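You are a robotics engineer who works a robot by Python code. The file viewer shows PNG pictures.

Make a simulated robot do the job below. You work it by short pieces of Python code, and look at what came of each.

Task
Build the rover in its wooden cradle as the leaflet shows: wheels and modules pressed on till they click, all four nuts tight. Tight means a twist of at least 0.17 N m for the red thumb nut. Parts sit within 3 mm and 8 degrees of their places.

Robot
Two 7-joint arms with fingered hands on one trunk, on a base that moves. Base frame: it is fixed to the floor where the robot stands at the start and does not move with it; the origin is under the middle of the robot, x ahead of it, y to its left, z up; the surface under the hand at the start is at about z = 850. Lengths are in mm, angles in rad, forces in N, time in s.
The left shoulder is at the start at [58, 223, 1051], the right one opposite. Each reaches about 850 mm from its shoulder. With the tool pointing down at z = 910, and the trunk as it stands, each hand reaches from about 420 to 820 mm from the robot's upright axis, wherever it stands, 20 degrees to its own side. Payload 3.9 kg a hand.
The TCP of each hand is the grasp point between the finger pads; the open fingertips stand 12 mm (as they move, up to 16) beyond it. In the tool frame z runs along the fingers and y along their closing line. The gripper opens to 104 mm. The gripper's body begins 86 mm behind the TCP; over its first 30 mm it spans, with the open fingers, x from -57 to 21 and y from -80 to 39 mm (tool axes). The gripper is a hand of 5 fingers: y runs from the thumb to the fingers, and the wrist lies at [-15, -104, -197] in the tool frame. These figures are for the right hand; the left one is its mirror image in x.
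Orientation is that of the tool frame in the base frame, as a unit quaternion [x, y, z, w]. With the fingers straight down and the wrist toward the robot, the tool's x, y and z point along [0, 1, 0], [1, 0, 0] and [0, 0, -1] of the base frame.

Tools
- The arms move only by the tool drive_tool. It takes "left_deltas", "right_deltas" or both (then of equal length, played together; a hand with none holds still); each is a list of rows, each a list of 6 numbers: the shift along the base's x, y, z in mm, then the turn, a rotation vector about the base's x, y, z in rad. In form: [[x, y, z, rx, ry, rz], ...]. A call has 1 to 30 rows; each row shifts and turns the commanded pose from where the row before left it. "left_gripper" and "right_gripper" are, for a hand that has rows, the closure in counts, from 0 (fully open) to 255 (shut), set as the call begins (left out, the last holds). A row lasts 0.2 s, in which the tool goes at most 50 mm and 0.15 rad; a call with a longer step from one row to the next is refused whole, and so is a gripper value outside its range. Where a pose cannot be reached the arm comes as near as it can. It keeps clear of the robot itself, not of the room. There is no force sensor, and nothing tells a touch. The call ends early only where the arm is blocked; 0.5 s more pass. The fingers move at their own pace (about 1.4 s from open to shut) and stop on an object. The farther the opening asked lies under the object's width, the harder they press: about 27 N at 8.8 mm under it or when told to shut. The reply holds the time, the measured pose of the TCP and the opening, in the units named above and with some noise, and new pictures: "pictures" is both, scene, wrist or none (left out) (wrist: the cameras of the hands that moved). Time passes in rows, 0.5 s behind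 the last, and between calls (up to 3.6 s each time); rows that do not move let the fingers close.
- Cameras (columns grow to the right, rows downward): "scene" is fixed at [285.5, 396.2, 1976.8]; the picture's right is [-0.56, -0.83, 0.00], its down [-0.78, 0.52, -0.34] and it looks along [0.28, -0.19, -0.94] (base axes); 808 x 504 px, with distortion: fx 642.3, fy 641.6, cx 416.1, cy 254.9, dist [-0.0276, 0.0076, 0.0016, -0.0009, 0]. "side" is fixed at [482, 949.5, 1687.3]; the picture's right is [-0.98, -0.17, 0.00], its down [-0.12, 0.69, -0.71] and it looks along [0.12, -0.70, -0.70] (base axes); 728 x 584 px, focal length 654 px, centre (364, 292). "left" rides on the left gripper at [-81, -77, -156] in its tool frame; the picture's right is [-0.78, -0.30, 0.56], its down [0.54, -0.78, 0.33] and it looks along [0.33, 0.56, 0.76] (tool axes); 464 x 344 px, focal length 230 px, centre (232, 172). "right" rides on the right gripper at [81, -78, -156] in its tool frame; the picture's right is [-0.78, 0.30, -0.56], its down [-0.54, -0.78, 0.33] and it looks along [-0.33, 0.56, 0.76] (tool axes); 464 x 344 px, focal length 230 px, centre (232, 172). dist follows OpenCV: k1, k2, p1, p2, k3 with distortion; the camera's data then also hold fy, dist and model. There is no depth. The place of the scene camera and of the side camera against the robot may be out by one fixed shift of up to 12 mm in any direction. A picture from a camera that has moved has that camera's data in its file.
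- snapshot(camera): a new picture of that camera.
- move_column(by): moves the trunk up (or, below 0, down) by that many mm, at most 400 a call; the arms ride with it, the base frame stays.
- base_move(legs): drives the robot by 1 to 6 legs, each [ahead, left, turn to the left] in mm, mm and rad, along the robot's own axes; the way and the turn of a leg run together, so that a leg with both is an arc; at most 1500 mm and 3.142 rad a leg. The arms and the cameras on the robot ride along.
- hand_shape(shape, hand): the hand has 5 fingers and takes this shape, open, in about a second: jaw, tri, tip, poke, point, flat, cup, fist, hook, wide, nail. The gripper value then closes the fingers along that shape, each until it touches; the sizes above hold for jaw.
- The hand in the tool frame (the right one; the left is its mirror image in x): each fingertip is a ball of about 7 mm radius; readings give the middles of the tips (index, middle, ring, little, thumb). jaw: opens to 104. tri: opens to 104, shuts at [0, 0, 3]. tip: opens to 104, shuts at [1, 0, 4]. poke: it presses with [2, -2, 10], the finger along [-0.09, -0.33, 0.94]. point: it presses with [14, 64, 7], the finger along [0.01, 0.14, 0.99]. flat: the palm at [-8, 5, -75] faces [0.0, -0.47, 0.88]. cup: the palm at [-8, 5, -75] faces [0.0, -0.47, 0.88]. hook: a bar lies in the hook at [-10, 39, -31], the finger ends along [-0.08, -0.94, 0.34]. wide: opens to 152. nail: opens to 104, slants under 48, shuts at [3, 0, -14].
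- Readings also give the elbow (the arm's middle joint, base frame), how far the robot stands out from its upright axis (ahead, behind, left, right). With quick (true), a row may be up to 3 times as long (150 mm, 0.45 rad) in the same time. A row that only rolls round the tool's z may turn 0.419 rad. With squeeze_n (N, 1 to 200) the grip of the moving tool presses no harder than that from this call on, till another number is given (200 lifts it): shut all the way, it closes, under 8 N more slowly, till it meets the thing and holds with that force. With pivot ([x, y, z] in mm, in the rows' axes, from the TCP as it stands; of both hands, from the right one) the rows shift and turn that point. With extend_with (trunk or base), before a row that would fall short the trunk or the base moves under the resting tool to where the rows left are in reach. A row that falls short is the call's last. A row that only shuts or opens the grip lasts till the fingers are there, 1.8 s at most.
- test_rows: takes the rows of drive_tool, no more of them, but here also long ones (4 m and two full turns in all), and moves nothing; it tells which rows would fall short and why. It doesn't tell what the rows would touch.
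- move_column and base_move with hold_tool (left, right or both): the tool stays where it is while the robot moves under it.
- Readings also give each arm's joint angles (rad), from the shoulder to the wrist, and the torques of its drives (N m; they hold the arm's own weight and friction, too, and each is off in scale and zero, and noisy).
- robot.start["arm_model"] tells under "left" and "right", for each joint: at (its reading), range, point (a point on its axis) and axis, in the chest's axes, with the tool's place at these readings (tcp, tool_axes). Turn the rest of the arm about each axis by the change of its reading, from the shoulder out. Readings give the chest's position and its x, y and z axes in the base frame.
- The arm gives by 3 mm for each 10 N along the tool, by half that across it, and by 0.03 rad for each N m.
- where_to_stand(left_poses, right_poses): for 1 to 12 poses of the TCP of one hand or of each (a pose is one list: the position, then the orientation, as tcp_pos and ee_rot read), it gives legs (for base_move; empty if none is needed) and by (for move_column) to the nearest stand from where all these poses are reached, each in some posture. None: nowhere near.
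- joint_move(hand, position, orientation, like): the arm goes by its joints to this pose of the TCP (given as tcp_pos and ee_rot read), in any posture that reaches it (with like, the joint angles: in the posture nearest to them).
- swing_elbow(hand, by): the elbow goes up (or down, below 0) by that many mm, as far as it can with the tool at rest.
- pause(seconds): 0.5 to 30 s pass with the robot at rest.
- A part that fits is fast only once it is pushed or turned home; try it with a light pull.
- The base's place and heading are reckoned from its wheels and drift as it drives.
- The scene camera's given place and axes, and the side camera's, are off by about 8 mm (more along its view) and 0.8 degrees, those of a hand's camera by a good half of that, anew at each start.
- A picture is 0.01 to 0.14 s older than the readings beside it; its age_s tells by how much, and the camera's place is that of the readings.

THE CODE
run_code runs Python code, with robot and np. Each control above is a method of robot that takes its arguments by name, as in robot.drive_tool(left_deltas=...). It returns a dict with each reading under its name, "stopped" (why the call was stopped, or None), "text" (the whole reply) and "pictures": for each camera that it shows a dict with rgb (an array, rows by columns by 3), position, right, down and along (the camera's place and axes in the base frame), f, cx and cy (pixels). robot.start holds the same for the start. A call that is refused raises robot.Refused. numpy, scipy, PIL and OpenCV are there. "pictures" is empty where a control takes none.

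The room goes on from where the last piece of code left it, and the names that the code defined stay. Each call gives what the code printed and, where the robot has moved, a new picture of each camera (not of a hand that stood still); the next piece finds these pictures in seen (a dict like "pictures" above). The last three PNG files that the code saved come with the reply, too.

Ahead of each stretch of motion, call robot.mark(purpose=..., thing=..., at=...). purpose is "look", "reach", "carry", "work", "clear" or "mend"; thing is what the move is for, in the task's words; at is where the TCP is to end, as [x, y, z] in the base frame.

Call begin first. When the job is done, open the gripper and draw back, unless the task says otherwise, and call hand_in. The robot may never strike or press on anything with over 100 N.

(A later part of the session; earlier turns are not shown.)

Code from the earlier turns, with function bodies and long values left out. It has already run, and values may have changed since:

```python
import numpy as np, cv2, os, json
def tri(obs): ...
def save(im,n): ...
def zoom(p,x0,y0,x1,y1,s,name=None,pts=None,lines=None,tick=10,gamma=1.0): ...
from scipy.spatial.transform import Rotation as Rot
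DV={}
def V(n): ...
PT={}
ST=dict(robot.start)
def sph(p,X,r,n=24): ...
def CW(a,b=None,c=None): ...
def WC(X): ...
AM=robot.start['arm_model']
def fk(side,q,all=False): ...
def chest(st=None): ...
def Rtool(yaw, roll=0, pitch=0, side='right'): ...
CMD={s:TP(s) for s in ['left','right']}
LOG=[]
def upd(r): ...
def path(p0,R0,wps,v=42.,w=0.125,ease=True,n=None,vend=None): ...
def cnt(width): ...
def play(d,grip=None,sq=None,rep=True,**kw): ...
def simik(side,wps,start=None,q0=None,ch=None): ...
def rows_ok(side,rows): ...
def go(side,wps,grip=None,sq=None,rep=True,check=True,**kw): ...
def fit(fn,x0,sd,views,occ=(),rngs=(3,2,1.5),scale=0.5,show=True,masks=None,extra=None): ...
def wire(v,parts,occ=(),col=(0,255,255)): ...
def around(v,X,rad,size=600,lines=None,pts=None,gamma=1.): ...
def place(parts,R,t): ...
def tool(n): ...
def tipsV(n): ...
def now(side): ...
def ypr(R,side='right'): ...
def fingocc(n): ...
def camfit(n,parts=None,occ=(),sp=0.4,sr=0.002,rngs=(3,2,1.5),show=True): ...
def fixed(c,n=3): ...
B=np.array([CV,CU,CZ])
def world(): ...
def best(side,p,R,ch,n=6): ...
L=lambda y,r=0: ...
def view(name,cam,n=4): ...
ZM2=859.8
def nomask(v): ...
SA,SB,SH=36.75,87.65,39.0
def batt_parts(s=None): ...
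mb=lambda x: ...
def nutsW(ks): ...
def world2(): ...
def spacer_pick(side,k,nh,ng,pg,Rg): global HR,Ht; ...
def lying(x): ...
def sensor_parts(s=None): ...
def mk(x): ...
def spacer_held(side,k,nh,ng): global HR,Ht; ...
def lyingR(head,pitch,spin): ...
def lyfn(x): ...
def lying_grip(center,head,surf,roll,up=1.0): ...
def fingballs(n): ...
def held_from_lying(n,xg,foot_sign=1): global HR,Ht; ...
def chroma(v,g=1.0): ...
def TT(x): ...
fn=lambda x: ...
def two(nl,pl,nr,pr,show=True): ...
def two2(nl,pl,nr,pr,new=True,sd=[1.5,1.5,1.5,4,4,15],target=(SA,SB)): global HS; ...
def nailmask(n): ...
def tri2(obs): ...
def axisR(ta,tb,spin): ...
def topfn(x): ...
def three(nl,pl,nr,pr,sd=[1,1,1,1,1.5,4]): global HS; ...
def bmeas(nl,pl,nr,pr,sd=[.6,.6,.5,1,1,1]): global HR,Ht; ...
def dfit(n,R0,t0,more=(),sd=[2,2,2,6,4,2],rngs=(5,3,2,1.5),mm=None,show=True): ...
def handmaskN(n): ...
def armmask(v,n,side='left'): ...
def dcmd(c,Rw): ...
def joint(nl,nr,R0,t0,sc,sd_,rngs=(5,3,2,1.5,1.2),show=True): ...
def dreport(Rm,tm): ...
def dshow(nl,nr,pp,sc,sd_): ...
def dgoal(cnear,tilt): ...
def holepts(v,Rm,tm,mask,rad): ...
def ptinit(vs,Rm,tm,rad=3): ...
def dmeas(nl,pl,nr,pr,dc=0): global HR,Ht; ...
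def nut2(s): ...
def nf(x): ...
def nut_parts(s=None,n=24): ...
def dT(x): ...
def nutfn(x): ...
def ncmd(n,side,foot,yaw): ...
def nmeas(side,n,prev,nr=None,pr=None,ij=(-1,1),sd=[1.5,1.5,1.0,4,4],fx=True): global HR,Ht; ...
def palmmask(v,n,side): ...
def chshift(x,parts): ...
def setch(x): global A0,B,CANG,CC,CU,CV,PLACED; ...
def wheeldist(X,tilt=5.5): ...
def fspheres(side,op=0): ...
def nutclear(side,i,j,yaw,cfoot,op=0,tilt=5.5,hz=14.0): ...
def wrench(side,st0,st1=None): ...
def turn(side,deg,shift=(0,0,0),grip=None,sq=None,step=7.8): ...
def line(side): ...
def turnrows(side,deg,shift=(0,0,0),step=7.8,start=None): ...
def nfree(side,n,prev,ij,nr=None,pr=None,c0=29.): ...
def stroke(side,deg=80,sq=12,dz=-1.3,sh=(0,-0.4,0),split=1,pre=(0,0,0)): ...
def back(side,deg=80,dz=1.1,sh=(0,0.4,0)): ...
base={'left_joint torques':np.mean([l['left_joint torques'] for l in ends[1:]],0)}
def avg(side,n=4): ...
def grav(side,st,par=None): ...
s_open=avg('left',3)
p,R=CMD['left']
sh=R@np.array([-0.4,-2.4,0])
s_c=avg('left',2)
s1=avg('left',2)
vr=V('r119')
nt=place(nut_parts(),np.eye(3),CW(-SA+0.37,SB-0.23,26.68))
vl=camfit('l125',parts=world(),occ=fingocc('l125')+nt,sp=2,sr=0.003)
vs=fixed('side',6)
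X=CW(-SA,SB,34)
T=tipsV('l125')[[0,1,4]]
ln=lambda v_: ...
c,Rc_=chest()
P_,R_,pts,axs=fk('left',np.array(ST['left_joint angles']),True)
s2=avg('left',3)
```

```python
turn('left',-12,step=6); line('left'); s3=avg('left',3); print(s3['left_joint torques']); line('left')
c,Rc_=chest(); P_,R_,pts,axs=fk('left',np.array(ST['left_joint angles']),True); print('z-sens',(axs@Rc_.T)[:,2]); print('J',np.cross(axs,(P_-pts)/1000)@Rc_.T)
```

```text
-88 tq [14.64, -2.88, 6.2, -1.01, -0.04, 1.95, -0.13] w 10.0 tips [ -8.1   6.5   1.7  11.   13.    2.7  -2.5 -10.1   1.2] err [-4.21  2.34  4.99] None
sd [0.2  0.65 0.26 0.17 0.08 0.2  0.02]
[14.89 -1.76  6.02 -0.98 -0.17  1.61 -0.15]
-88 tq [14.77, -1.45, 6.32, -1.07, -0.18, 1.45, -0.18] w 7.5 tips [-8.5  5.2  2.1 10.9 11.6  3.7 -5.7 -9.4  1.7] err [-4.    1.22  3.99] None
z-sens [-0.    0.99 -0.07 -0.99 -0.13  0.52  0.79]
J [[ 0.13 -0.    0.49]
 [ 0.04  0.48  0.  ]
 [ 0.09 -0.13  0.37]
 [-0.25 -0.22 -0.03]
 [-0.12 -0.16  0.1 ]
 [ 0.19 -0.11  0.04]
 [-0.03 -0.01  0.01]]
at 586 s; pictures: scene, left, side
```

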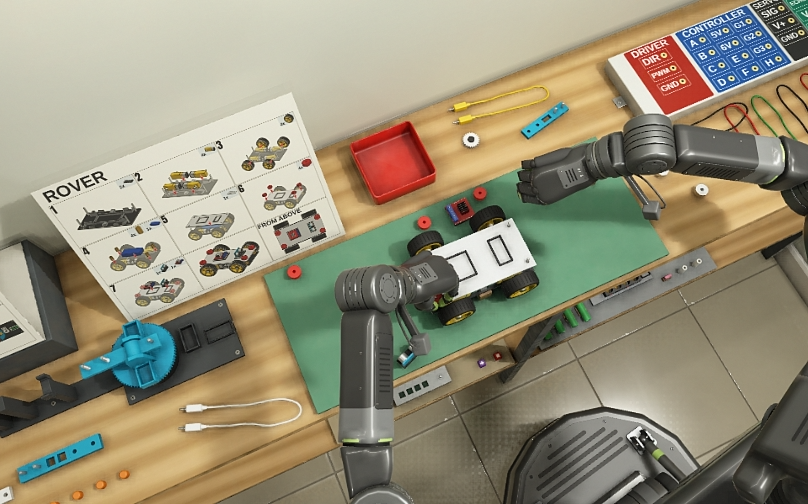

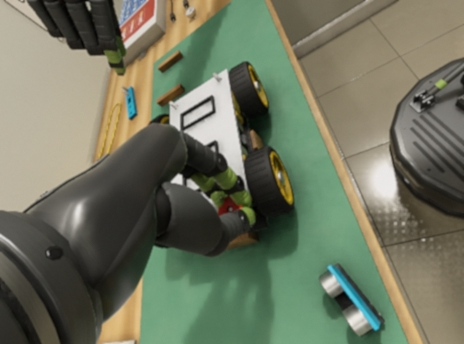

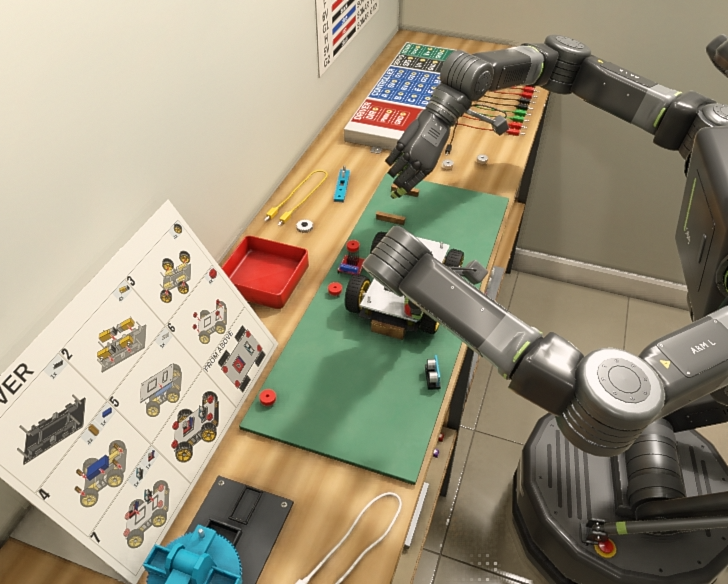

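```python
play({'left':np.zeros((2,6))},{'left':cnt(30)},rep=False); line('left')
s4=avg('left',5); print(s4['left_joint torques']); print(wrench('left',s4,s3))
print(len(LOG))
```

```text
-88 tq [14.07, -0.23, 4.73, -0.64, -0.19, -0.08, -0.01] w 30.3 tips [ -8.5  21.9   3.8   9.6  25.1   3.8   0.6 -23.3   3.3] err [-1.3  -0.15  4.71] None
sd [0.39 0.43 0.31 0.34 0.19 0.15 0.03]
[14.49 -0.65  5.37  0.01  0.16  0.08  0.  ]
[ 6.38 -3.02 -0.69 -0.01  0.01  0.05]
264
at 591 s; pictures: scene, left, side
```

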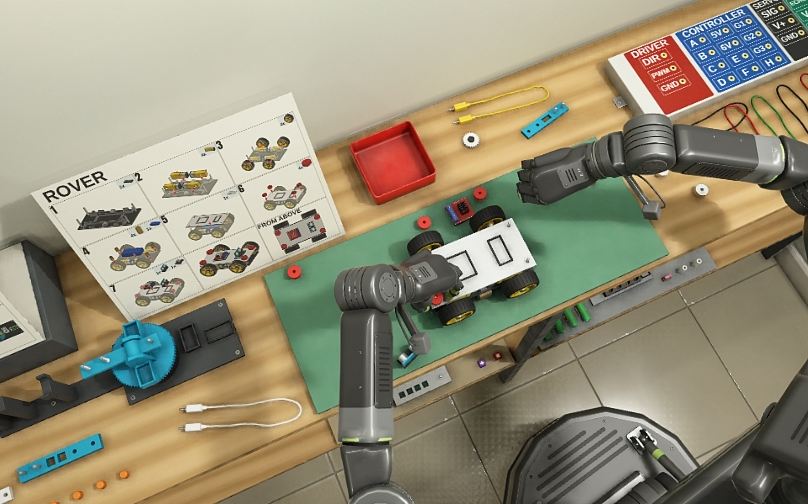

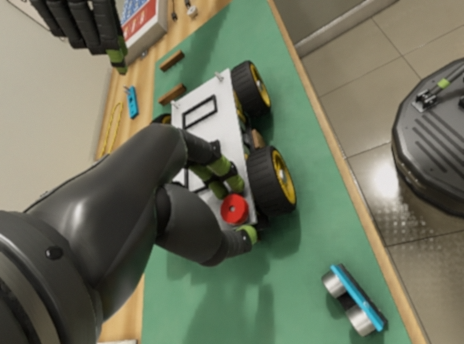

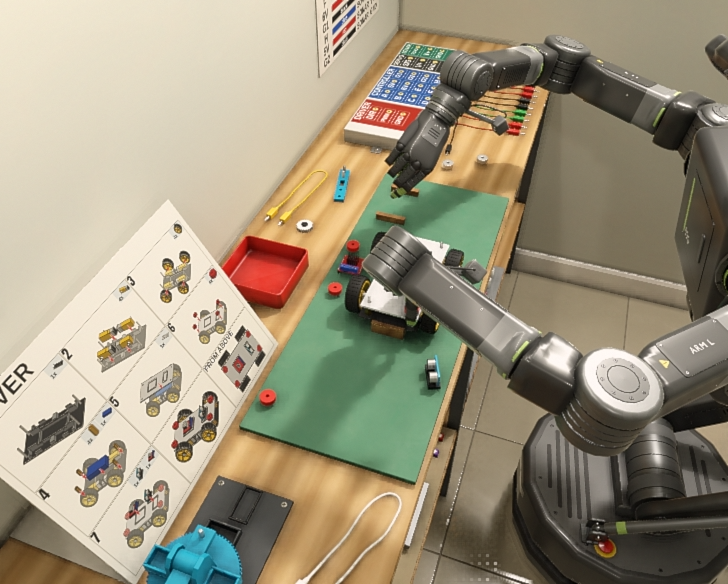

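```python
def linkR(side,q):
    m=AM[side]; R=np.eye(3); out=[]
    for i in range(7):
        a=np.array(m['axis'][i]); a=a/np.linalg.norm(a); R=R@Rot.from_rotvec(a*(q[i]-m['at'][i])).as_matrix(); out.append(R)
    return out
def gfeat(side,l):
    q=np.array(l[side+'_joint angles']); Rc_=np.array(l['chest axes']).T; g=Rc_.T@np.array([0,0,1.]); P_,R_,pts,axs=fk(side,q,True); Rs=linkR(side,q)
    F=np.zeros((7,21+7))
    for j in range(7):
        for k in range(j,7): F[j,3*k:3*k+3]=np.cross(Rs[k].T,g)@axs[j]
        F[j,21+j]=1
    return F
sgT=np.array([.45,.4,.3,.25,.1,.09,.035])
GM={}
def gfit(side,sel=None):
    Ls=[l for l in LOG if side+'_joint angles' in l and 'chest axes' in l and (sel is None or sel(l))]
    F=np.array([gfeat(side,l) for l in Ls]); T=np.array([l[side+'_joint torques'] for l in Ls]); sc=np.ones(7); w=np.ones(len(Ls))
    for it in range(25):
        Fs=F.copy(); Fs[:,:,:21]*=sc[None,:,None]
        A=(Fs/sgT[None,:,None]*w[:,None,None]).reshape(-1,28); b=(T/sgT*w[:,None]).ravel()
        x=np.linalg.lstsq(np.vstack([A,np.eye(28)*0.05]),np.r_[b,np.zeros(28)],rcond=None)[0]
        G=F[:,:,:21]@x[:21]
        for j in range(7):
            ww=w**2/sgT[j]**2; sc[j]=((ww*G[:,j]*(T[:,j]-x[21+j])).sum()+400)/((ww*G[:,j]**2).sum()+400)
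        r=(T-G*sc-x[21:])/sgT; ch=np.sqrt((r**2).mean(1)); w=1/np.sqrt(1+(ch/1.5)**4)
    GM[side]=(x,sc); print(side,len(Ls),'good',(ch<2).sum(),'res sd',np.std((r*sgT)[ch<2],0),'sc',sc,'off',x[21:])
def gres(side,l):
    x,sc=GM[side]; F=gfeat(side,l); return (np.array(l[side+'_joint torques'])-x[21:])/sc-F[:,:21]@x[:21]
def wabs(side,l,tq=None):
    if tq is not None: l=dict(l); l[side+'_joint torques']=tq
    d=gres(side,l); Rc_=np.array(l['chest axes']).T; q=np.array(l[side+'_joint angles']); P_,R_,pts,axs=fk(side,q,True)
    P_=P_+R_@np.array([0,0,3.]); J=np.cross(axs,(P_-pts)/1000)@Rc_.T; Ja=axs@Rc_.T
    A=np.hstack([J,Ja]); pr=np.array([50,50,50,.04,.04,1.]); sg=np.array([.6,.5,.4,.3,.12,.1,.035])
    return np.linalg.lstsq(np.vstack([A/sg[:,None],np.diag(1/pr)]),np.r_[d/sg,np.zeros(6)],rcond=None)[0]
gfit('left',lambda l:not(l['time_s']>440 and l['left_width']<22)); gfit('right')
for l in LOG[-62:]:
    print(l['time_s'],round(ypr(Rot.from_quat(l['left_ee_rot']).as_matrix(),'left')[0]),l['left_width'],gres('left',l),wabs('left',l)[[0,1,2,5]])
```

```text
left 222 good 189 res sd [0.41 0.43 0.23 0.27 0.06 0.07 0.04] sc [1.01 0.99 0.99 0.97 1.   1.01 1.01] off [-0.01 -0.05  0.13  0.11  0.06 -0.05  0.01]
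right 262 good 242 res sd [0.34 0.33 0.15 0.19 0.06 0.06 0.03] sc [1.   0.98 0.99 0.98 0.97 1.03 0.99] off [-2.38 -0.07  0.86  0.52 -0.09  0.   -0.04]
461.4 -108 14.9 [ 0.07 -0.94 -0.23  0.04 -0.27  0.27 -0.13] [ 1.55 -0.74 -1.21 -0.09]
465.0 -28 29.0 [ 0.37 -0.01  0.01 -0.17 -0.04 -0.11 -0.  ] [-0.25  0.54  0.32  0.02]
468.3 -108 16.5 [-0.18 -1.55  0.64  0.07  0.07  0.6  -0.09] [ 1.88 -2.38 -0.29 -0.03]
471.9 -28 30.4 [ 0.57 -0.5   0.02  0.12 -0.04 -0.14  0.04] [-0.6   0.29  0.41  0.05]
475.2 -108 17.9 [ 0.29 -1.37 -0.03 -0.69 -0.24  1.05 -0.18] [ 4.41 -2.29 -1.07 -0.01]
478.8 -28 29.0 [-0.05  0.07 -0.52  0.05 -0.07 -0.09  0.06] [ 0.19 -0.01 -0.83  0.08]
482.5 -108 16.1 [-1.2  -0.84 -1.35  0.34 -0.1  -0.38 -0.02] [-1.73 -0.42 -3.18 -0.08]
486.1 -28 29.3 [ 0.48  0.65 -0.22  0.34 -0.09 -0.08 -0.01] [-0.5   0.61  0.42  0.  ]
489.6 -108 16.5 [-0.83 -1.27  0.47  0.25  0.35  0.31 -0.07] [ 0.28 -2.39 -0.45 -0.07]
493.3 -28 29.5 [ 0.68 -0.63 -0.12  0.55  0.04  0.05 -0.  ] [-0.44 -0.55  0.26 -0.04]
495.3 -69 15.5 [ 0.18 -0.07  0.27  0.16 -0.05  0.59  0.01] [ 1.94 -1.59  0.03  0.04]
496.8 -108 15.3 [-0.21 -2.29 -0.17  0.29  0.01  1.12 -0.09] [ 3.08 -4.34 -2.21  0.06]
500.5 -28 31.9 [ 0.43 -0.09 -0.09 -0.   -0.02 -0.08  0.04] [-0.3   0.23  0.24  0.05]
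503.7 -108 16.6 [-0.03 -1.46  0.54  0.22  0.11  0.6  -0.09] [ 1.74 -2.47 -0.33 -0.03]
507.5 -28 29.9 [-0.31 -0.72  0.06 -0.27  0.12 -0.08 -0.04] [-0.14 -0.06 -0.36 -0.05]
511.0 -108 14.4 [ 0.02 -1.87  0.33 -0.13 -0.32  0.96 -0.18] [ 3.88 -2.56 -1.51 -0.03]
514.7 -28 30.3 [ 0.17  0.55 -0.01  0.18  0.07 -0.13 -0.08] [-1.    0.79  0.61 -0.09]
518.1 -108 15.5 [-0.79 -0.63 -0.48 -0.21 -0.42  0.68 -0.1 ] [ 2.8  -1.4  -2.65  0.04]
521.8 -28 30.6 [-0.03 -0.15  0.33  0.24  0.19 -0.2   0.01] [-1.71  0.47  0.84  0.01]
525.5 -108 14.7 [-0.72 -1.63  0.43  0.01  0.08  0.48  0.04] [ 0.93 -2.37 -1.07  0.1 ]
529.3 -28 31.3 [-0.49 -0.53  0.11 -0.5   0.04  0.    0.06] [ 0.58 -0.33 -0.54  0.07]
532.6 -109 15.9 [ 0.79 -1.9   0.19 -0.18 -0.13  1.01 -0.19] [ 3.92 -2.81 -0.74 -0.05]
536.3 -28 30.9 [-0.15 -0.42 -0.31 -0.07  0.12 -0.23 -0.07] [-0.75  0.49 -0.45 -0.07]
539.9 -108 14.7 [-0.87 -1.11 -0.01 -0.86 -0.76  1.07 -0.38] [ 5.79 -1.33 -2.89 -0.17]
540.4 -108 14.7 [-0.27 -1.08 -0.03 -0.92 -0.72  1.03 -0.25] [ 5.32 -1.1  -2.24 -0.04]
540.9 -108 14.7 [-0.79 -0.85 -0.3  -0.9  -0.75  1.14 -0.3 ] [ 5.72 -1.39 -3.09 -0.07]
541.4 -108 14.7 [-0.76 -0.87 -0.47 -0.98 -0.74  1.15 -0.27] [ 5.65 -1.43 -3.22 -0.03]
545.1 -28 30.6 [-0.88  0.81 -0.63  0.39 -0.06 -0.18  0.06] [-0.21  0.25 -1.32  0.09]
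548.5 -108 13.8 [-2.8  -0.12 -1.24 -0.08 -0.53 -0.23 -0.1 ] [-0.29  0.43 -4.64 -0.09]
552.1 -28 29.8 [-0.26  0.47 -0.84  0.13  0.13 -0.33  0.02] [-1.14  0.74 -0.88  0.06]
555.5 -108 15.7 [-1.18 -1.93 -0.56  1.07  0.34  0.05  0.05] [-1.66 -3.16 -2.61  0.01]
559.2 -28 32.4 [-1.08 -0.21 -1.44  0.05  0.09 -0.58 -0.03] [-0.89  0.97 -2.66  0.03]
562.8 -108 15.1 [-1.69 -0.55 -1.63 -0.07 -0.91 -0.14 -0.18] [ 0.81  0.96 -4.94 -0.14]
566.4 -28 30.8 [-0.89  0.83 -1.93  0.12 -0.12 -0.64  0.01] [-0.53  1.57 -2.94  0.12]
570.6 -108 4.6 [-3.56 -0.3  -2.28  0.2  -0.83 -0.83 -0.15] [-2.05  1.75 -6.6  -0.22]
571.1 -108 4.5 [-2.75  1.04 -2.27  0.44 -0.94 -0.57 -0.18] [-0.89  2.16 -5.92 -0.2 ]
571.6 -108 4.5 [-2.94  0.29 -2.08  0.49 -0.84 -0.62 -0.1 ] [-1.55  1.6  -6.01 -0.13]
572.1 -108 4.5 [-3.05  0.57 -2.31  0.17 -0.88 -0.58 -0.11] [-1.18  1.9  -6.15 -0.12]
576.1 -52 30.9 [-1.92  1.11 -2.47 -0.55 -0.53 -0.7  -0.  ] [ 0.18  2.27 -4.6   0.15]
576.6 -52 31.1 [-1.87  0.98 -1.77  0.75 -0.21 -0.74  0.04] [-1.7   1.3  -3.51  0.1 ]
577.1 -52 30.5 [-2.64  0.79 -2.37  0.3  -0.24 -0.88 -0.  ] [-1.34  1.54 -4.89  0.08]
577.6 -52 30.7 [-2.32  0.34 -2.07 -0.17 -0.25 -0.71 -0.05] [-0.48  1.3  -4.42  0.03]
578.7 -52 21.0 [-1.72  0.75 -1.8  -0.15 -0.32 -0.38 -0.13] [ 0.6   0.99 -3.72 -0.06]
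579.2 -52 17.3 [-1.29  0.41 -1.91 -0.17 -0.36 -0.51 -0.02] [ 0.08  1.24 -3.64  0.07]
579.7 -52 17.0 [-1.75  0.2  -1.52 -0.25 -0.27 -0.56 -0.11] [-0.15  1.31 -3.33 -0.05]
580.6 -64 11.4 [-1.19  0.18 -1.52 -1.23 -0.75 -0.05 -0.2 ] [ 2.71  1.43 -3.55 -0.07]
581.1 -64 11.4 [-0.75  0.97 -0.88 -0.49 -0.66  0.06 -0.15] [ 2.16  1.23 -2.26 -0.04]
581.6 -64 11.4 [-1.3   0.51 -0.58 -1.26 -0.87  0.12 -0.25] [ 3.38  1.64 -2.54 -0.11]
582.4 -76 11.9 [-1.03 -0.06 -0.51 -0.96 -0.73  0.38 -0.31] [ 3.74  0.41 -2.53 -0.2 ]
582.9 -76 11.9 [-0.9  -0.21 -0.17 -1.12 -0.76  0.43 -0.28] [ 3.92  0.48 -2.09 -0.16]
583.4 -76 11.9 [-0.48 -0.15 -0.93 -0.31 -0.89  0.47 -0.29] [ 3.97 -0.14 -3.36 -0.16]
583.9 -76 11.9 [-0.7  -0.19 -0.59 -0.92 -0.83  0.52 -0.34] [ 4.42  0.15 -2.75 -0.21]
584.8 -88 10.0 [-2.   -2.24 -0.93 -0.82 -0.72  1.54 -0.13] [ 6.68 -4.44 -5.9   0.13]
585.3 -88 7.6 [-1.54 -0.77 -1.45 -0.51 -0.94  1.14 -0.15] [ 5.57 -2.36 -5.7   0.1 ]
585.8 -88 7.5 [-1.67 -0.64 -1.25 -0.95 -0.92  1.09 -0.13] [ 5.53 -1.83 -5.18  0.12]
586.3 -88 7.5 [-1.91 -0.81 -0.8  -0.89 -0.87  1.05 -0.18] [ 5.46 -1.89 -4.8   0.05]
588.8 -88 30.3 [-2.62  0.41 -2.41 -0.45 -0.88 -0.48 -0.01] [-0.13  1.82 -5.7   0.07]
589.4 -88 30.3 [-1.79  0.32 -1.69  0.33 -0.7  -0.33 -0.02] [-0.22  0.9  -4.48  0.03]
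589.9 -88 30.2 [-1.87  0.15 -1.65  0.54 -0.45 -0.5   0.04] [-1.38  0.64 -4.11  0.04]
590.4 -88 30.3 [-2.08  0.26 -1.37  0.17 -0.42 -0.34 -0.01] [-0.59  0.57 -3.77  0.01]
590.9 -88 30.3 [-2.03 -0.51 -1.75  0.6  -0.36 -0.24  0.05] [-0.73 -0.72 -4.77  0.07]
591.4 -88 30.4 [-2.83 -0.71 -1.73  0.13 -0.39 -0.04 -0.04] [ 0.42 -1.15 -5.43  0.01]
at 591 s; pictures: none, as the robot has not moved
```

```python
back('left',deg=48,dz=4.3,sh=(0,0,0))
line('left'); print(wabs('left',ST))
x=nfree('left','l126','l124',(-1,1),'r120','r118',c0=26.7)
print([WC(t)-[-SA,SB,0] for t in tipsV('l126')[[0,1,4]]])
```

```text
-40 tq [14.23, -2.72, 7.51, -1.52, 0.0, 0.69, -0.06] w 29.2 tips [ -8.5  21.9   3.8   8.2  23.1   4.    0.6 -23.3   3.3] err [-0.2   0.91  3.71] None
[ 0.09  0.17 -0.01  0.    0.01 -0.07]
fit [ 0.63  0.03 26.5  -0.27  0.76] sd [0.27 0.26 0.27 0.8  0.83] [(43, 0.5), (46, 0.31), (33, 0.48)]
nut in tool [-0.81  2.9  15.86] tool-cmd [-2.94  3.98  5.01]
[array([ 13.38, -15.71,  38.96]), array([22.78, -1.88, 38.14]), array([-21.17,  14.83,  38.84])]
at 594 s; pictures: scene, left, side, b.png
```

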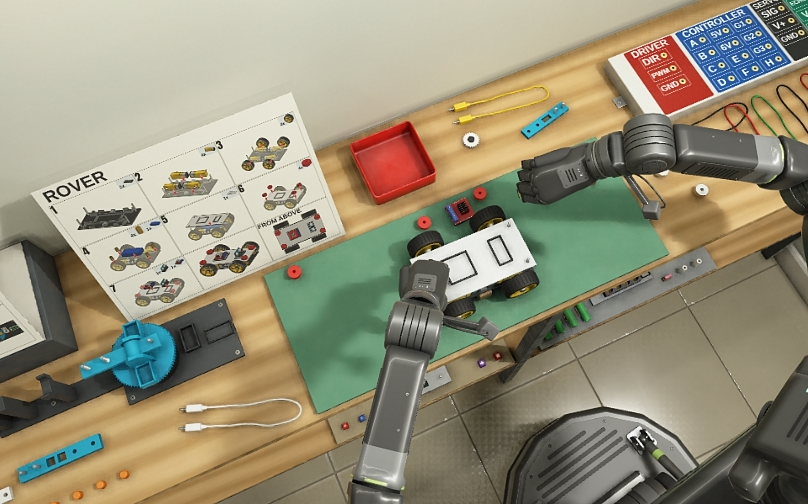

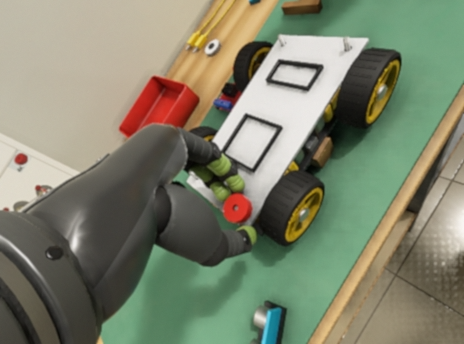

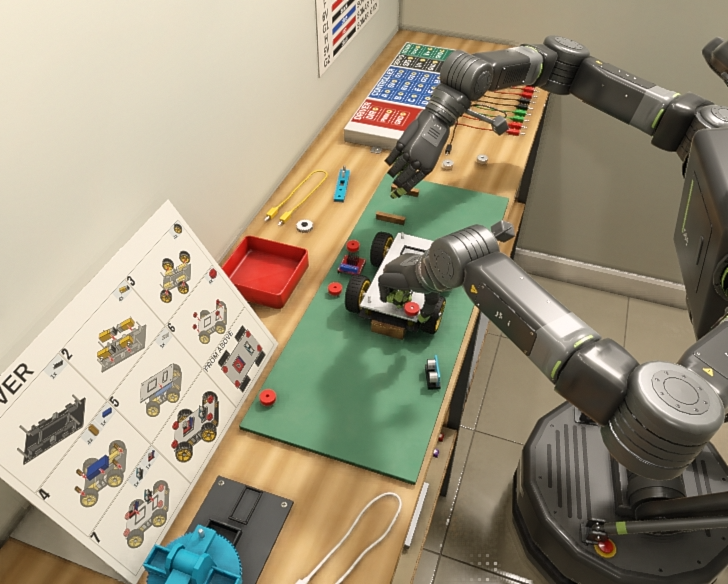

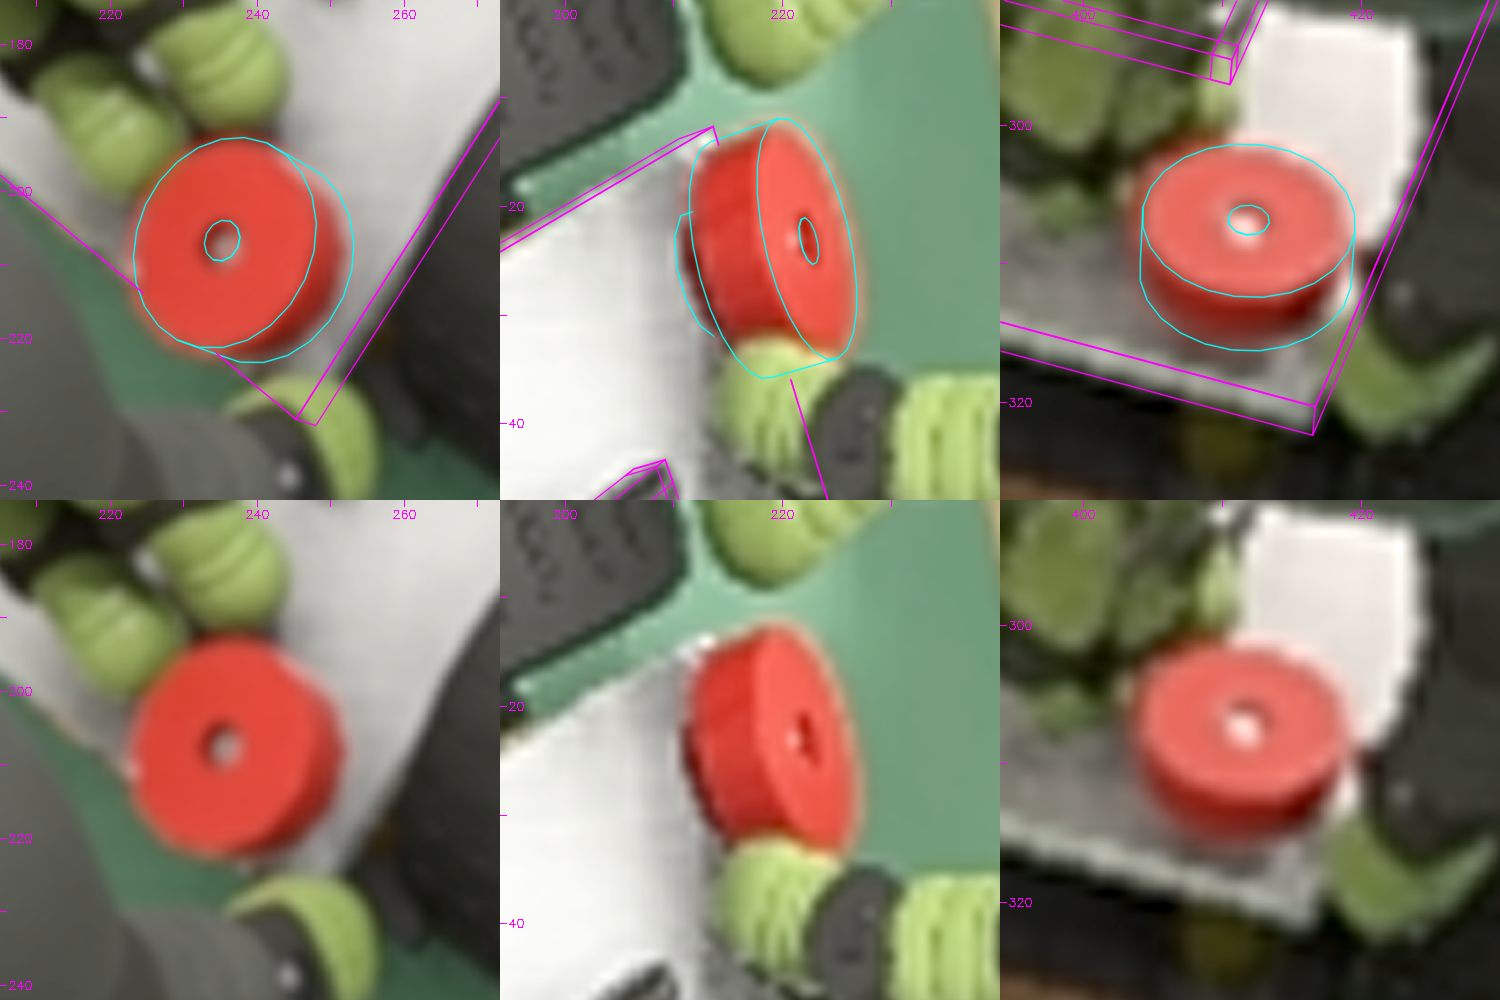

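```python
def rd(side,n=2,tag=''):
    T=[ST[side+'_joint torques']]; F=[ST[side+'_fingertips']]; W=[ST[side+'_width']]
    for k in range(n): upd(robot.pause(seconds=0.5)); T.append(ST[side+'_joint torques']); F.append(ST[side+'_fingertips']); W.append(ST[side+'_width'])
    w=wabs(side,ST,np.mean(T,0)); print(tag,round(ypr(CMD[side][1],side)[0]),'F',w[:3].round(1),'tz %.3f'%w[5],[round(wabs(side,ST,t)[5],2) for t in T],'w',W,'tips',np.mean(F,0)[[0,1,4]].round(1).ravel(),'err',(B@(now(side)[0]-CMD[side][0])).round(1)); return w
p,R=CMD['left']; sh=R@np.array([-0.3,1.2,0]); sh[2]=0
play({'left':np.array([np.r_[sh,0,0,0],np.zeros(6),np.zeros(6),np.zeros(6)])},{'left':255},20,rep=False); rd('left',1)
for k in range(2):
    turn('left',-8,step=8.1); w=rd('left',2)
```

```text
-40 F [ 0.7 -0.2  0.7] tz 0.041 [np.float64(0.05), np.float64(0.04)] w [15.6, 15.7] tips [ -8.6  16.6   4.2  10.1  14.7   3.8   1.4 -15.3   2.9] err [-1.   2.9  3. ]
 -48 F [-1.7 -2.4  1.2] tz 0.013 [np.float64(-0.0), np.float64(0.02), np.float64(0.02)] w [15.5, 15.4, 14.8] tips [ -9.3  15.8   3.6   8.6  14.6   2.9  -1.5 -15.2   3. ] err [-0.4  1.3  3.9]
 -56 F [-0.2 -2.8  1.6] tz -0.115 [np.float64(-0.08), np.float64(-0.13), np.float64(-0.14)] w [14.5, 14.5, 14.5] tips [ -9.3  15.8   3.6   9.   12.8   4.7  -2.7 -14.6   3.1] err [-0.7  2.4  2.7]
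at 599 s; pictures: scene, left, side
```

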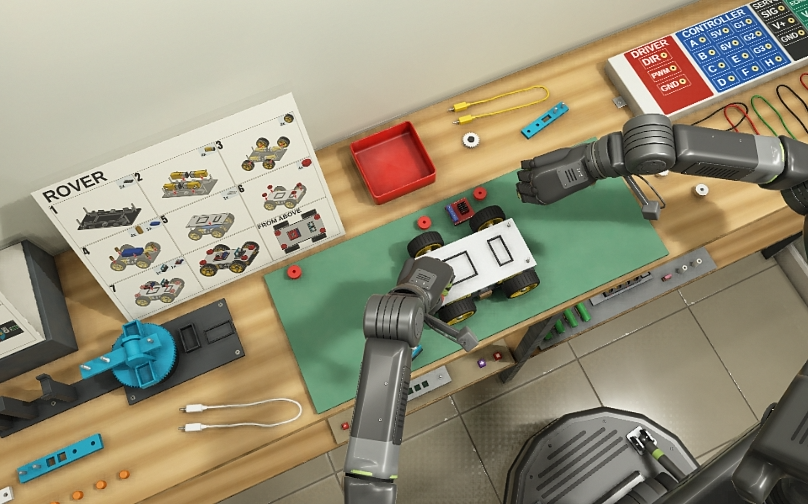

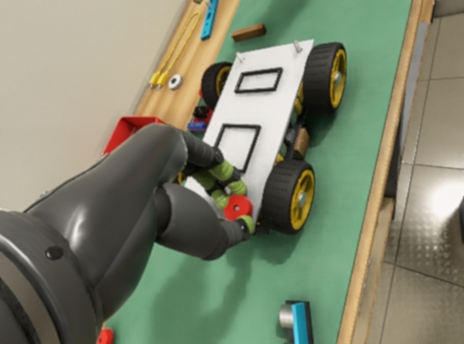

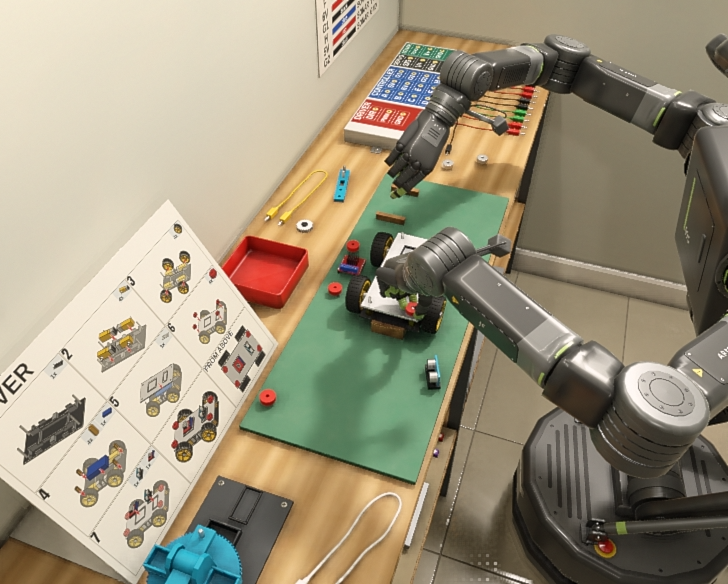

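```python
for k in range(2):
    turn('left',-8,step=8.1); w=rd('left',2)
    if ST['left_width']<10: break
```

```text
-64 F [-0.5 -3.1  1.4] tz -0.173 [np.float64(-0.16), np.float64(-0.2), np.float64(-0.16)] w [14.3, 14.0, 14.6] tips [ -8.9  15.7   3.6   9.9  13.5   3.8  -1.8 -14.7   2.3] err [-1.7  1.4  2.6]
 -72 F [ 0.  -3.1  0.5] tz -0.250 [np.float64(-0.26), np.float64(-0.26), np.float64(-0.23)] w [15.6, 15.9, 15.8] tips [ -8.1  15.4   3.6   9.9  12.5   3.4  -0.9 -15.    2.2] err [-0.1  2.6  2.9]
at 603 s; pictures: scene, left, side
```

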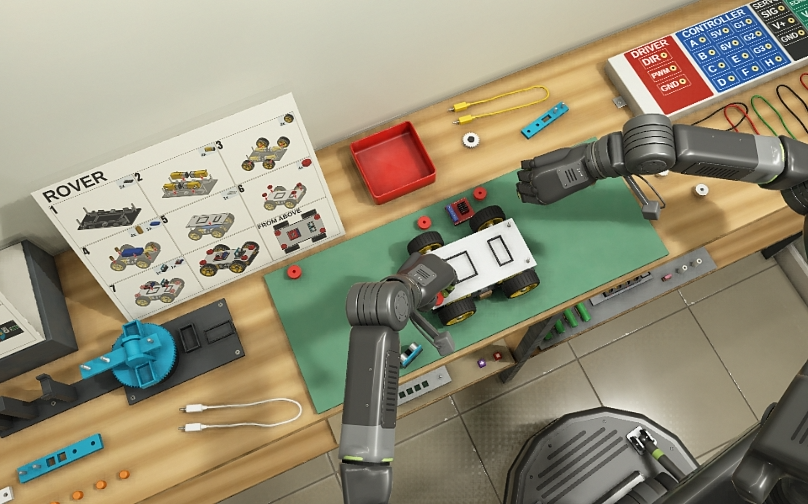

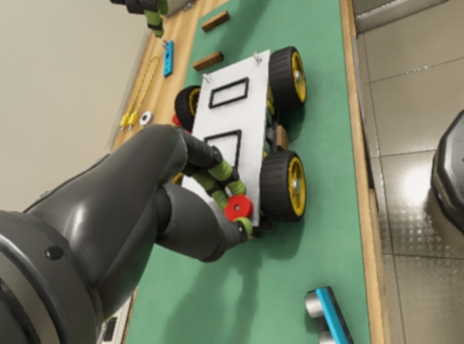

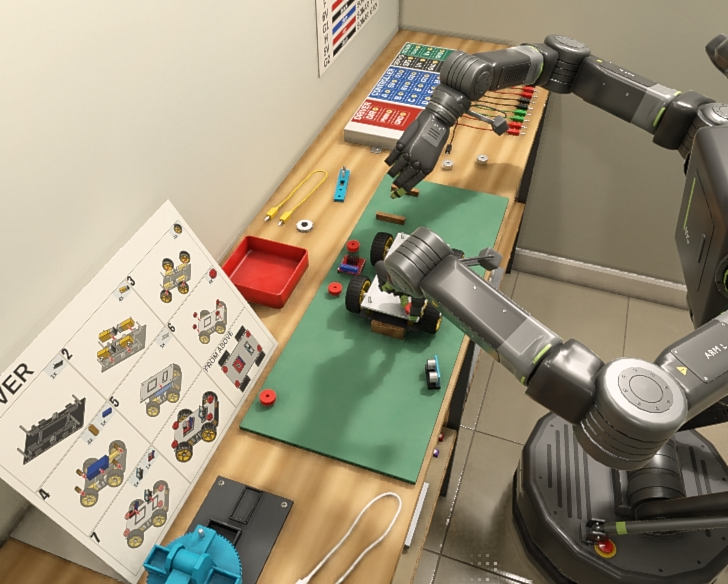

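```python
turn('left',-6,step=8.1); w=rd('left',2)
play({'left':np.zeros((2,6))},{'left':cnt(32)},rep=False); w0=rd('left',2,'open')
```

```text
-78 F [-0.2 -2.7  0.2] tz -0.313 [np.float64(-0.34), np.float64(-0.27), np.float64(-0.33)] w [15.8, 15.8, 15.8] tips [ -8.1  15.4   3.6   9.3  13.2   3.6  -0.6 -15.6   2.8] err [0.9 1.6 3.3]
open -78 F [ 0.   0.2 -0.2] tz -0.022 [np.float64(-0.04), np.float64(0.01), np.float64(-0.04)] w [34.1, 34.1, 34.1] tips [ -8.8  23.1   3.8   8.6  23.    3.6  -0.1 -23.4   2.4] err [-1.3  0.4  2.4]
at 607 s; pictures: scene, left, side
```

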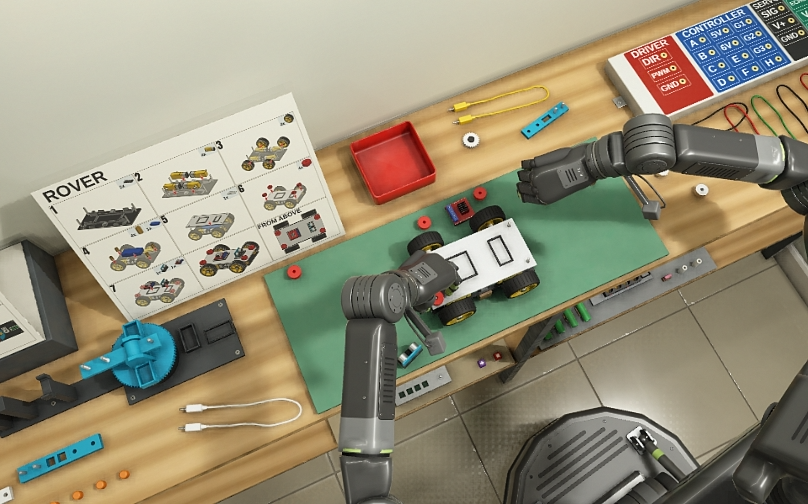

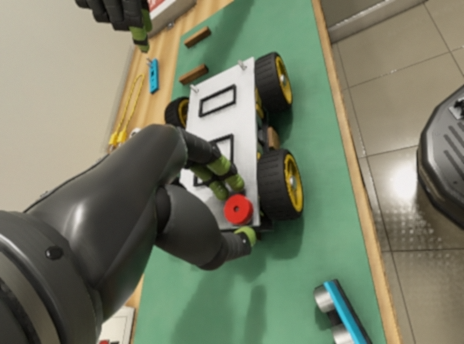

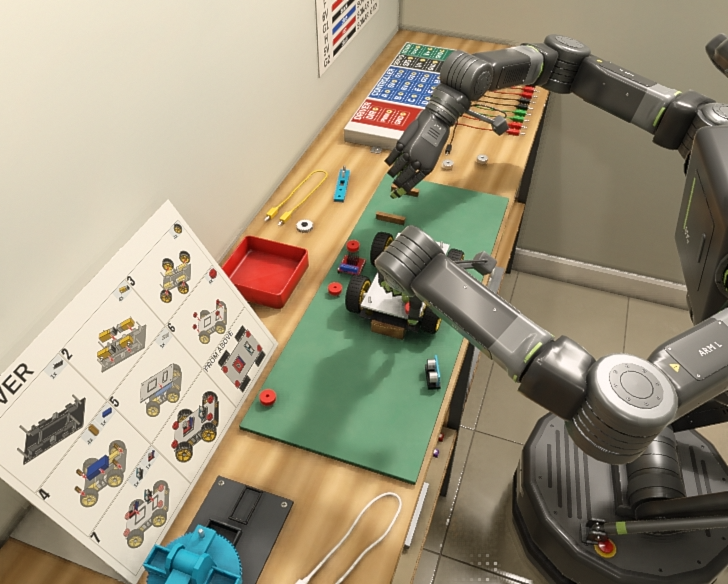

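```python
for y in range(130,-10,-10):
    print(y,[round(nutclear('left',1,1,y,cf,op,hz=15.3),1) for cf in(29.4,26.6) for op in(0,1)],best('left',CW(SA,SB,42),L(y),chest()),'|',best('left',np.array([735.4,386.6,875]),L(y),chest()))
vs=fixed('side',6); vc=fixed('scene',6)
print(tri([(vc,(291,93)),(vs,(168,200))]), tri([(vc,(344.5,235)),(vs,(277,345))]))
```

```text
130 [np.float64(-1.3), np.float64(-2.1), np.float64(-2.1), np.float64(-2.9)] NO | NO
120 [np.float64(0.6), np.float64(-0.1), np.float64(-0.2), np.float64(-0.7)] m0.00 [ 2.  -0.2 -2.5  0.3  2.1 -2.   2.3] el z 1119 | NO
110 [np.float64(3.0), np.float64(2.5), np.float64(1.4), np.float64(1.0)] m0.10 [ 2.1 -0.1 -2.4  0.6  2.  -1.9  2.3] el z 1149 | NO
100 [np.float64(5.8), np.float64(5.5), np.float64(4.1), np.float64(3.8)] m0.20 [ 2.1 -0.  -2.4  0.8  1.9 -1.8  2.3] el z 1169 | NO
90 [np.float64(8.9), np.float64(8.7), np.float64(7.5), np.float64(7.3)] m0.21 [ 2.2  0.  -2.4  1.   1.9 -1.7  2.2] el z 1186 | NO
80 [np.float64(12.0), np.float64(12.0), np.float64(11.2), np.float64(11.2)] m0.22 [ 2.2  0.1 -2.3  1.1  1.8 -1.6  2.1] el z 1199 | NO
70 [np.float64(12.3), np.float64(12.9), np.float64(10.8), np.float64(11.4)] m0.22 [ 2.3  0.1 -2.3  1.2  1.8 -1.5  2.1] el z 1210 | NO
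60 [np.float64(9.9), np.float64(10.4), np.float64(8.3), np.float64(8.8)] m0.27 [ 2.   0.3 -1.8  1.3  1.3 -1.7  1.9] el z 1142 | m0.35 [ 1.8  0.3 -1.8  0.4  1.2 -1.3  1.2] el z 1073
50 [np.float64(7.6), np.float64(8.0), np.float64(5.9), np.float64(6.3)] m0.35 [ 2.   0.4 -1.8  1.4  1.2 -1.7  1.8] el z 1143 | m0.56 [ 1.7  0.4 -1.4  0.6  0.9 -1.3  1.1] el z 1053
40 [np.float64(5.4), np.float64(5.6), np.float64(3.6), np.float64(3.8)] m0.45 [ 2.   0.5 -1.8  1.5  1.2 -1.6  1.7] el z 1143 | m0.67 [ 1.7  0.5 -1.4  0.7  0.9 -1.3  1. ] el z 1050
30 [np.float64(3.3), np.float64(3.4), np.float64(1.5), np.float64(1.5)] m0.54 [ 2.   0.5 -1.8  1.5  1.2 -1.5  1.6] el z 1141 | m0.73 [ 1.8  0.5 -1.8  0.8  1.3 -1.1  0.9] el z 1082
20 [np.float64(1.6), np.float64(1.5), np.float64(-0.3), np.float64(-0.5)] m0.64 [ 2.   0.6 -1.8  1.6  1.2 -1.4  1.4] el z 1137 | m0.76 [ 1.8  0.6 -1.8  0.8  1.3 -1.   0.7] el z 1079
10 [np.float64(0.3), np.float64(-0.0), np.float64(-1.4), np.float64(-1.9)] m0.74 [ 2.   0.6 -1.8  1.6  1.2 -1.3  1.2] el z 1133 | m0.74 [ 1.6  0.5 -1.   0.8  0.9 -1.2  0.3] el z 1012
0 [np.float64(-1.3), np.float64(-1.1), np.float64(-3.4), np.float64(-3.3)] m0.79 [ 2.   0.7 -1.8  1.6  1.3 -1.2  1. ] el z 1127 | m0.69 [ 1.7  0.6 -1.4  0.7  1.3 -1.   0.1] el z 1048
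(array([ 899.63,  246.05, 1113.33]), [array([-0.1, -0.1]), array([0.1, 0.1])]) (array([753.66, 271.12, 853.6 ]), [array([-0.2, -0.5]), array([0.5, 0.3])])
at 607 s; pictures: none, as the robot has not moved
```

```python
f2=lambda v:' '.join('%5.1f'%x for x in v)
print('left FR')
for y in range(-30,-150,-10):
    print(y,f2([nutclear('left',1,-1,y,cf,op,hz=15.3) for cf in(29.4,26.6) for op in(0,3)]),best('left',CW(SA,-SB,42),L(y),chest()))
print('right FL')
for y in range(130,10,-10):
    print(y,f2([nutclear('right',1,1,y,cf,op,hz=15.3) for cf in(29.4,26.6) for op in(0,3)]),best('right',CW(SA,SB,42),Rtool(y),chest()))
print('right NR')
for y in range(100,-20,-10):
    print(y,f2([nutclear('right',-1,-1,y,cf,op,hz=15.3) for cf in(29.4,26.6) for op in(0,3)]),best('right',CW(-SA,-SB,42),Rtool(y),chest()))
print('left n1')
for y in (50,20,-10,-40,-70,-100): print(y,best('left',np.array([735.4,386.6,875]),L(y),chest()))
```

```text
left FR
-30   0.9  -0.1  -1.1  -2.1 m0.77 [ 2.   0.4 -1.7  1.5  1.4 -1.   0.7] el z 1132
-40   1.9   1.7   0.1  -0.3 m0.79 [ 2.   0.4 -1.7  1.5  1.5 -1.   0.5] el z 1120
-50   3.5   3.8   1.6   1.9 m0.80 [ 1.9  0.4 -1.6  1.4  1.6 -1.   0.2] el z 1108
-60   5.3   6.2   3.6   4.3 m0.79 [ 1.9  0.4 -1.6  1.3  1.7 -1.  -0.1] el z 1095
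-70   7.4   8.6   5.7   6.9 m0.77 [ 1.8  0.4 -1.5  1.3  1.8 -1.1 -0.4] el z 1084
-80   9.7  11.2   8.0   9.6 m0.72 [ 1.8  0.3 -1.4  1.2  1.9 -1.2 -0.6] el z 1077
-90  11.9  13.7  10.4  12.2 m0.67 [ 1.8  0.3 -1.4  1.   2.  -1.3 -0.8] el z 1073
-100  11.9  11.9  11.6  11.6 m0.59 [ 1.8  0.2 -1.4  0.9  2.  -1.4 -1.1] el z 1073
-110   8.8   8.2   8.5   8.0 m0.49 [ 1.9  0.1 -1.7  0.7  2.4 -1.5 -1.3] el z 1103
-120   5.7   4.7   5.4   4.4 m0.35 [ 1.9 -0.  -1.7  0.5  2.4 -1.7 -1.6] el z 1098
-130   2.9   1.4   2.6   1.1 NO
-140   0.5  -1.5   0.0  -1.9 NO
right FL
130  -1.3  -3.7  -2.1  -4.4 NO
120   0.6  -1.4   0.1  -1.8 NO
110   3.0   1.5   2.7   1.2 NO
100   5.8   4.8   5.5   4.5 NO
90   8.9   8.4   8.6   8.1 NO
80  12.0  12.0  11.7  11.8 NO
70  11.9  13.6  10.3  12.1 m0.16 [ 1.8 -0.2 -1.5  0.5  1.9 -1.1 -0.5] el z 1087
60   9.6  11.1   7.9   9.5 m0.23 [ 1.9 -0.2 -1.5  0.7  1.8 -1.  -0.2] el z 1093
50   7.4   8.6   5.6   6.8 m0.25 [ 1.9 -0.2 -1.6  0.8  1.7 -1.   0.1] el z 1102
40   5.3   6.1   3.5   4.3 m0.25 [ 1.9 -0.2 -1.7  0.9  1.6 -1.   0.4] el z 1113
30   3.4   3.7   1.6   1.8 m0.23 [ 2.  -0.2 -1.7  0.9  1.5 -1.   0.6] el z 1121
20   1.9   1.6   0.1  -0.4 m0.19 [ 1.8 -0.2 -1.4  0.9  1.1 -1.3  0.8] el z 1074
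right NR
100   1.0  -0.3   0.3  -0.7 m0.72 [ 1.8  0.4 -1.4  1.3  2.  -1.3 -0.8] el z 1069
90   2.7   2.1   2.3   1.8 m0.82 [ 1.8  0.4 -1.4  1.4  1.9 -1.2 -0.6] el z 1073
80   4.9   4.9   4.7   4.7 m0.87 [ 1.8  0.5 -1.5  1.5  1.9 -1.1 -0.4] el z 1082
70   7.5   8.1   7.3   7.8 m0.89 [ 1.9  0.5 -1.5  1.6  1.8 -1.  -0.1] el z 1093
60  10.3  11.4  10.1  11.1 m0.83 [ 1.9  0.5 -1.6  1.7  1.6 -1.   0.2] el z 1107
50  13.3  14.8  12.8  14.0 m0.77 [ 1.8  0.5 -1.4  1.7  1.4 -1.2  0.4] el z 1063
40  11.8  12.7  10.3  11.2 m0.73 [ 2.   0.5 -1.7  1.8  1.4 -1.   0.7] el z 1132
30   9.3  10.0   7.7   8.4 m0.70 [ 2.   0.4 -1.7  1.8  1.3 -1.1  1. ] el z 1142
20   6.9   7.3   5.1   5.5 m0.69 [ 2.1  0.4 -1.7  1.8  1.3 -1.2  1.2] el z 1150
10   4.5   4.7   2.7   2.8 m0.70 [ 2.1  0.4 -1.8  1.8  1.2 -1.3  1.4] el z 1157
0   2.3   2.1   0.3   0.1 m0.63 [ 2.1  0.3 -1.8  1.8  1.2 -1.4  1.6] el z 1161
-10   0.2  -0.4  -1.8  -2.5 m0.53 [ 2.1  0.2 -1.8  1.8  1.3 -1.5  1.7] el z 1165
left n1
50 m0.56 [ 1.7  0.4 -1.4  0.6  0.9 -1.3  1.1] el z 1053
20 m0.76 [ 1.8  0.6 -1.8  0.8  1.3 -1.   0.7] el z 1079
-10 m0.58 [ 1.6  0.5 -1.   0.6  1.2 -1.1 -0.2] el z 1029
-40 NO
-70 NO
-100 NO
at 607 s; pictures: none, as the robot has not moved
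```

```python
NUTS={}
NUTS['NL']=place(nut_parts(),np.eye(3),CW(-SA+0.4,SB-0.1,26.55))
p0,R0=CMD['left']; n1=np.array([PT['n1'][0],PT['n1'][1],ZM2]); Rg=L(45)
Pg=n1+[0,0,15.3]-Rg@np.array([-0.4,0.0,0]); Ph=Pg+[3,-3,-5+22]
wps=[(p0+[0,0,30],R0,2),(np.array([610,265,965.]),L(-25)),(np.array([715,365,935.]),L(35)),(Ph,Rg,3)]
simik('left',wps)
rows=path(*CMD['left'],wps)[0]; print(len(rows),rows_ok('left',rows))
robot.mark(purpose='reach',thing='red thumb nut',at=[float(v) for v in Pg])
go('left',wps,grip=cnt(35))
```

```text
[543. 208. 951.] q [ 1.9   0.8  -1.54  1.4   2.13 -1.27 -0.77] err 0.1 0.000 elbow [ 286.  473. 1096.] wrist [ 541.  316. 1147.]
[610. 265. 965.] q [ 2.08  0.84 -1.77  1.48  1.66 -1.03  0.22] err 0.0 0.000 elbow [ 267.  483. 1131.] wrist [ 522.  323. 1162.]
[715. 365. 935.] q [ 2.03  0.52 -1.95  0.91  1.36 -1.19  1.06] err 0.0 0.000 elbow [ 329.  400. 1133.] wrist [ 621.  317. 1132.]
[738. 384. 892.] q [ 1.91  0.39 -1.97  0.62  1.36 -1.18  1.11] err 0.0 0.000 elbow [ 353.  359. 1100.] wrist [ 654.  321. 1089.]
22 every row is in reach
left t=611.8 at [738.28 385.48 895.12] err [0.13 1.57 3.02] rot err [-0.09 -0.12 -0.2 ] read-cam [-1.88  0.72  0.98] w 33.3 stop None
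at 612 s; pictures: scene, left, side
```

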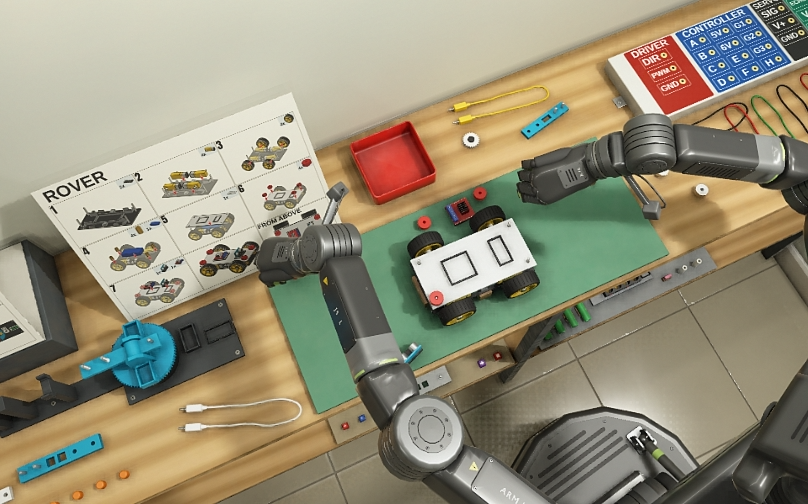

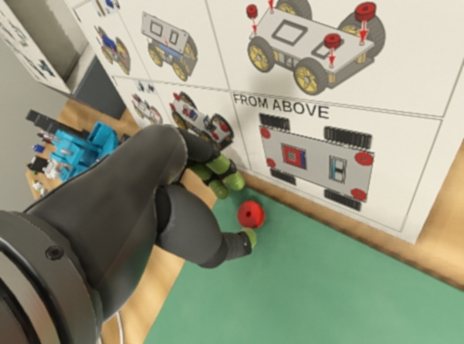

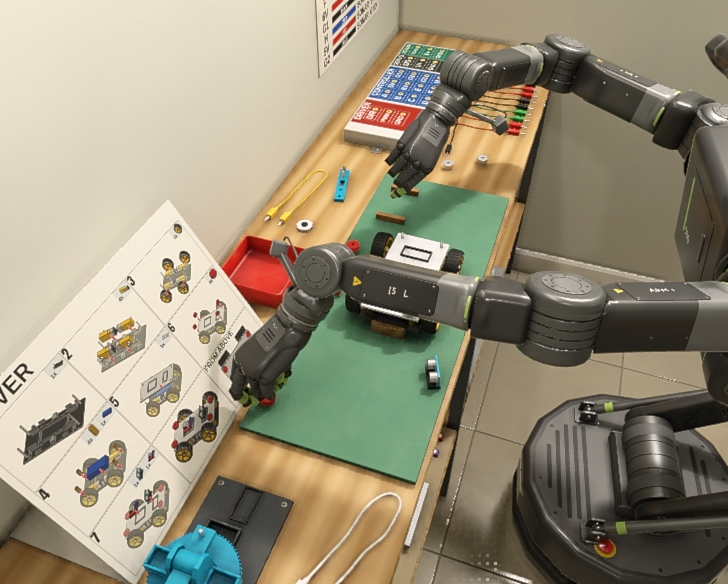

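```python
vl=view('l127','left',8); print(DV['l126'],DV['l124'],DV['l122'])
DV['l127']=np.mean([DV[k] for k in DV if k.startswith('l') and k[1:].isdigit() and int(k[1:])>=100],0); print(DV['l127']); vl=V('l127')
fn=lambda x:place(nut_parts(),np.eye(3),np.array(x))
x=fit(fn,n1,[3,3,1.5],[vl],occ=fingocc('l127'),rngs=(4,3,2,1.5)); p,R=tool('l127'); print('nut in tool',R.T@(x-p),'tool-cmd',p-CMD['left'][0],x-n1)
x2=fit(fn,n1,[3,3,0],[vl],occ=fingocc('l127'),rngs=(4,3,2,1.5)); print('nut in tool',R.T@(x2-p))
save(np.hstack([around(vl,x2+[0,0,8],35,600,lines=wire(vl,fn(x2))),around(vl,x2+[0,0,8],35,600)]),'b.png')
save(zoom(vl,220,0,420,230,6),'a.png')
```

```text
[-0.43  0.76 -2.26 -0.    0.   -0.  ] [-1.17  1.09 -0.47  0.    0.    0.01] [-0.88  0.28 -1.21  0.    0.    0.  ]
[-0.42 -0.35 -1.97 -0.    0.    0.  ]
fit [739.11 387.68 859.42] sd [0.26 0.86 1.34] [(52, 0.14)]
nut in tool [-0.74  1.54 37.36] tool-cmd [-0.71  3.34  4.67] [ 3.68  1.06 -0.38]
fit [739.12 387.43 859.8 ] sd [0.26 0.29 0.  ] [(52, 0.14)]
nut in tool [-0.92  1.36 36.98]
at 612 s; pictures: b.png, a.png
```

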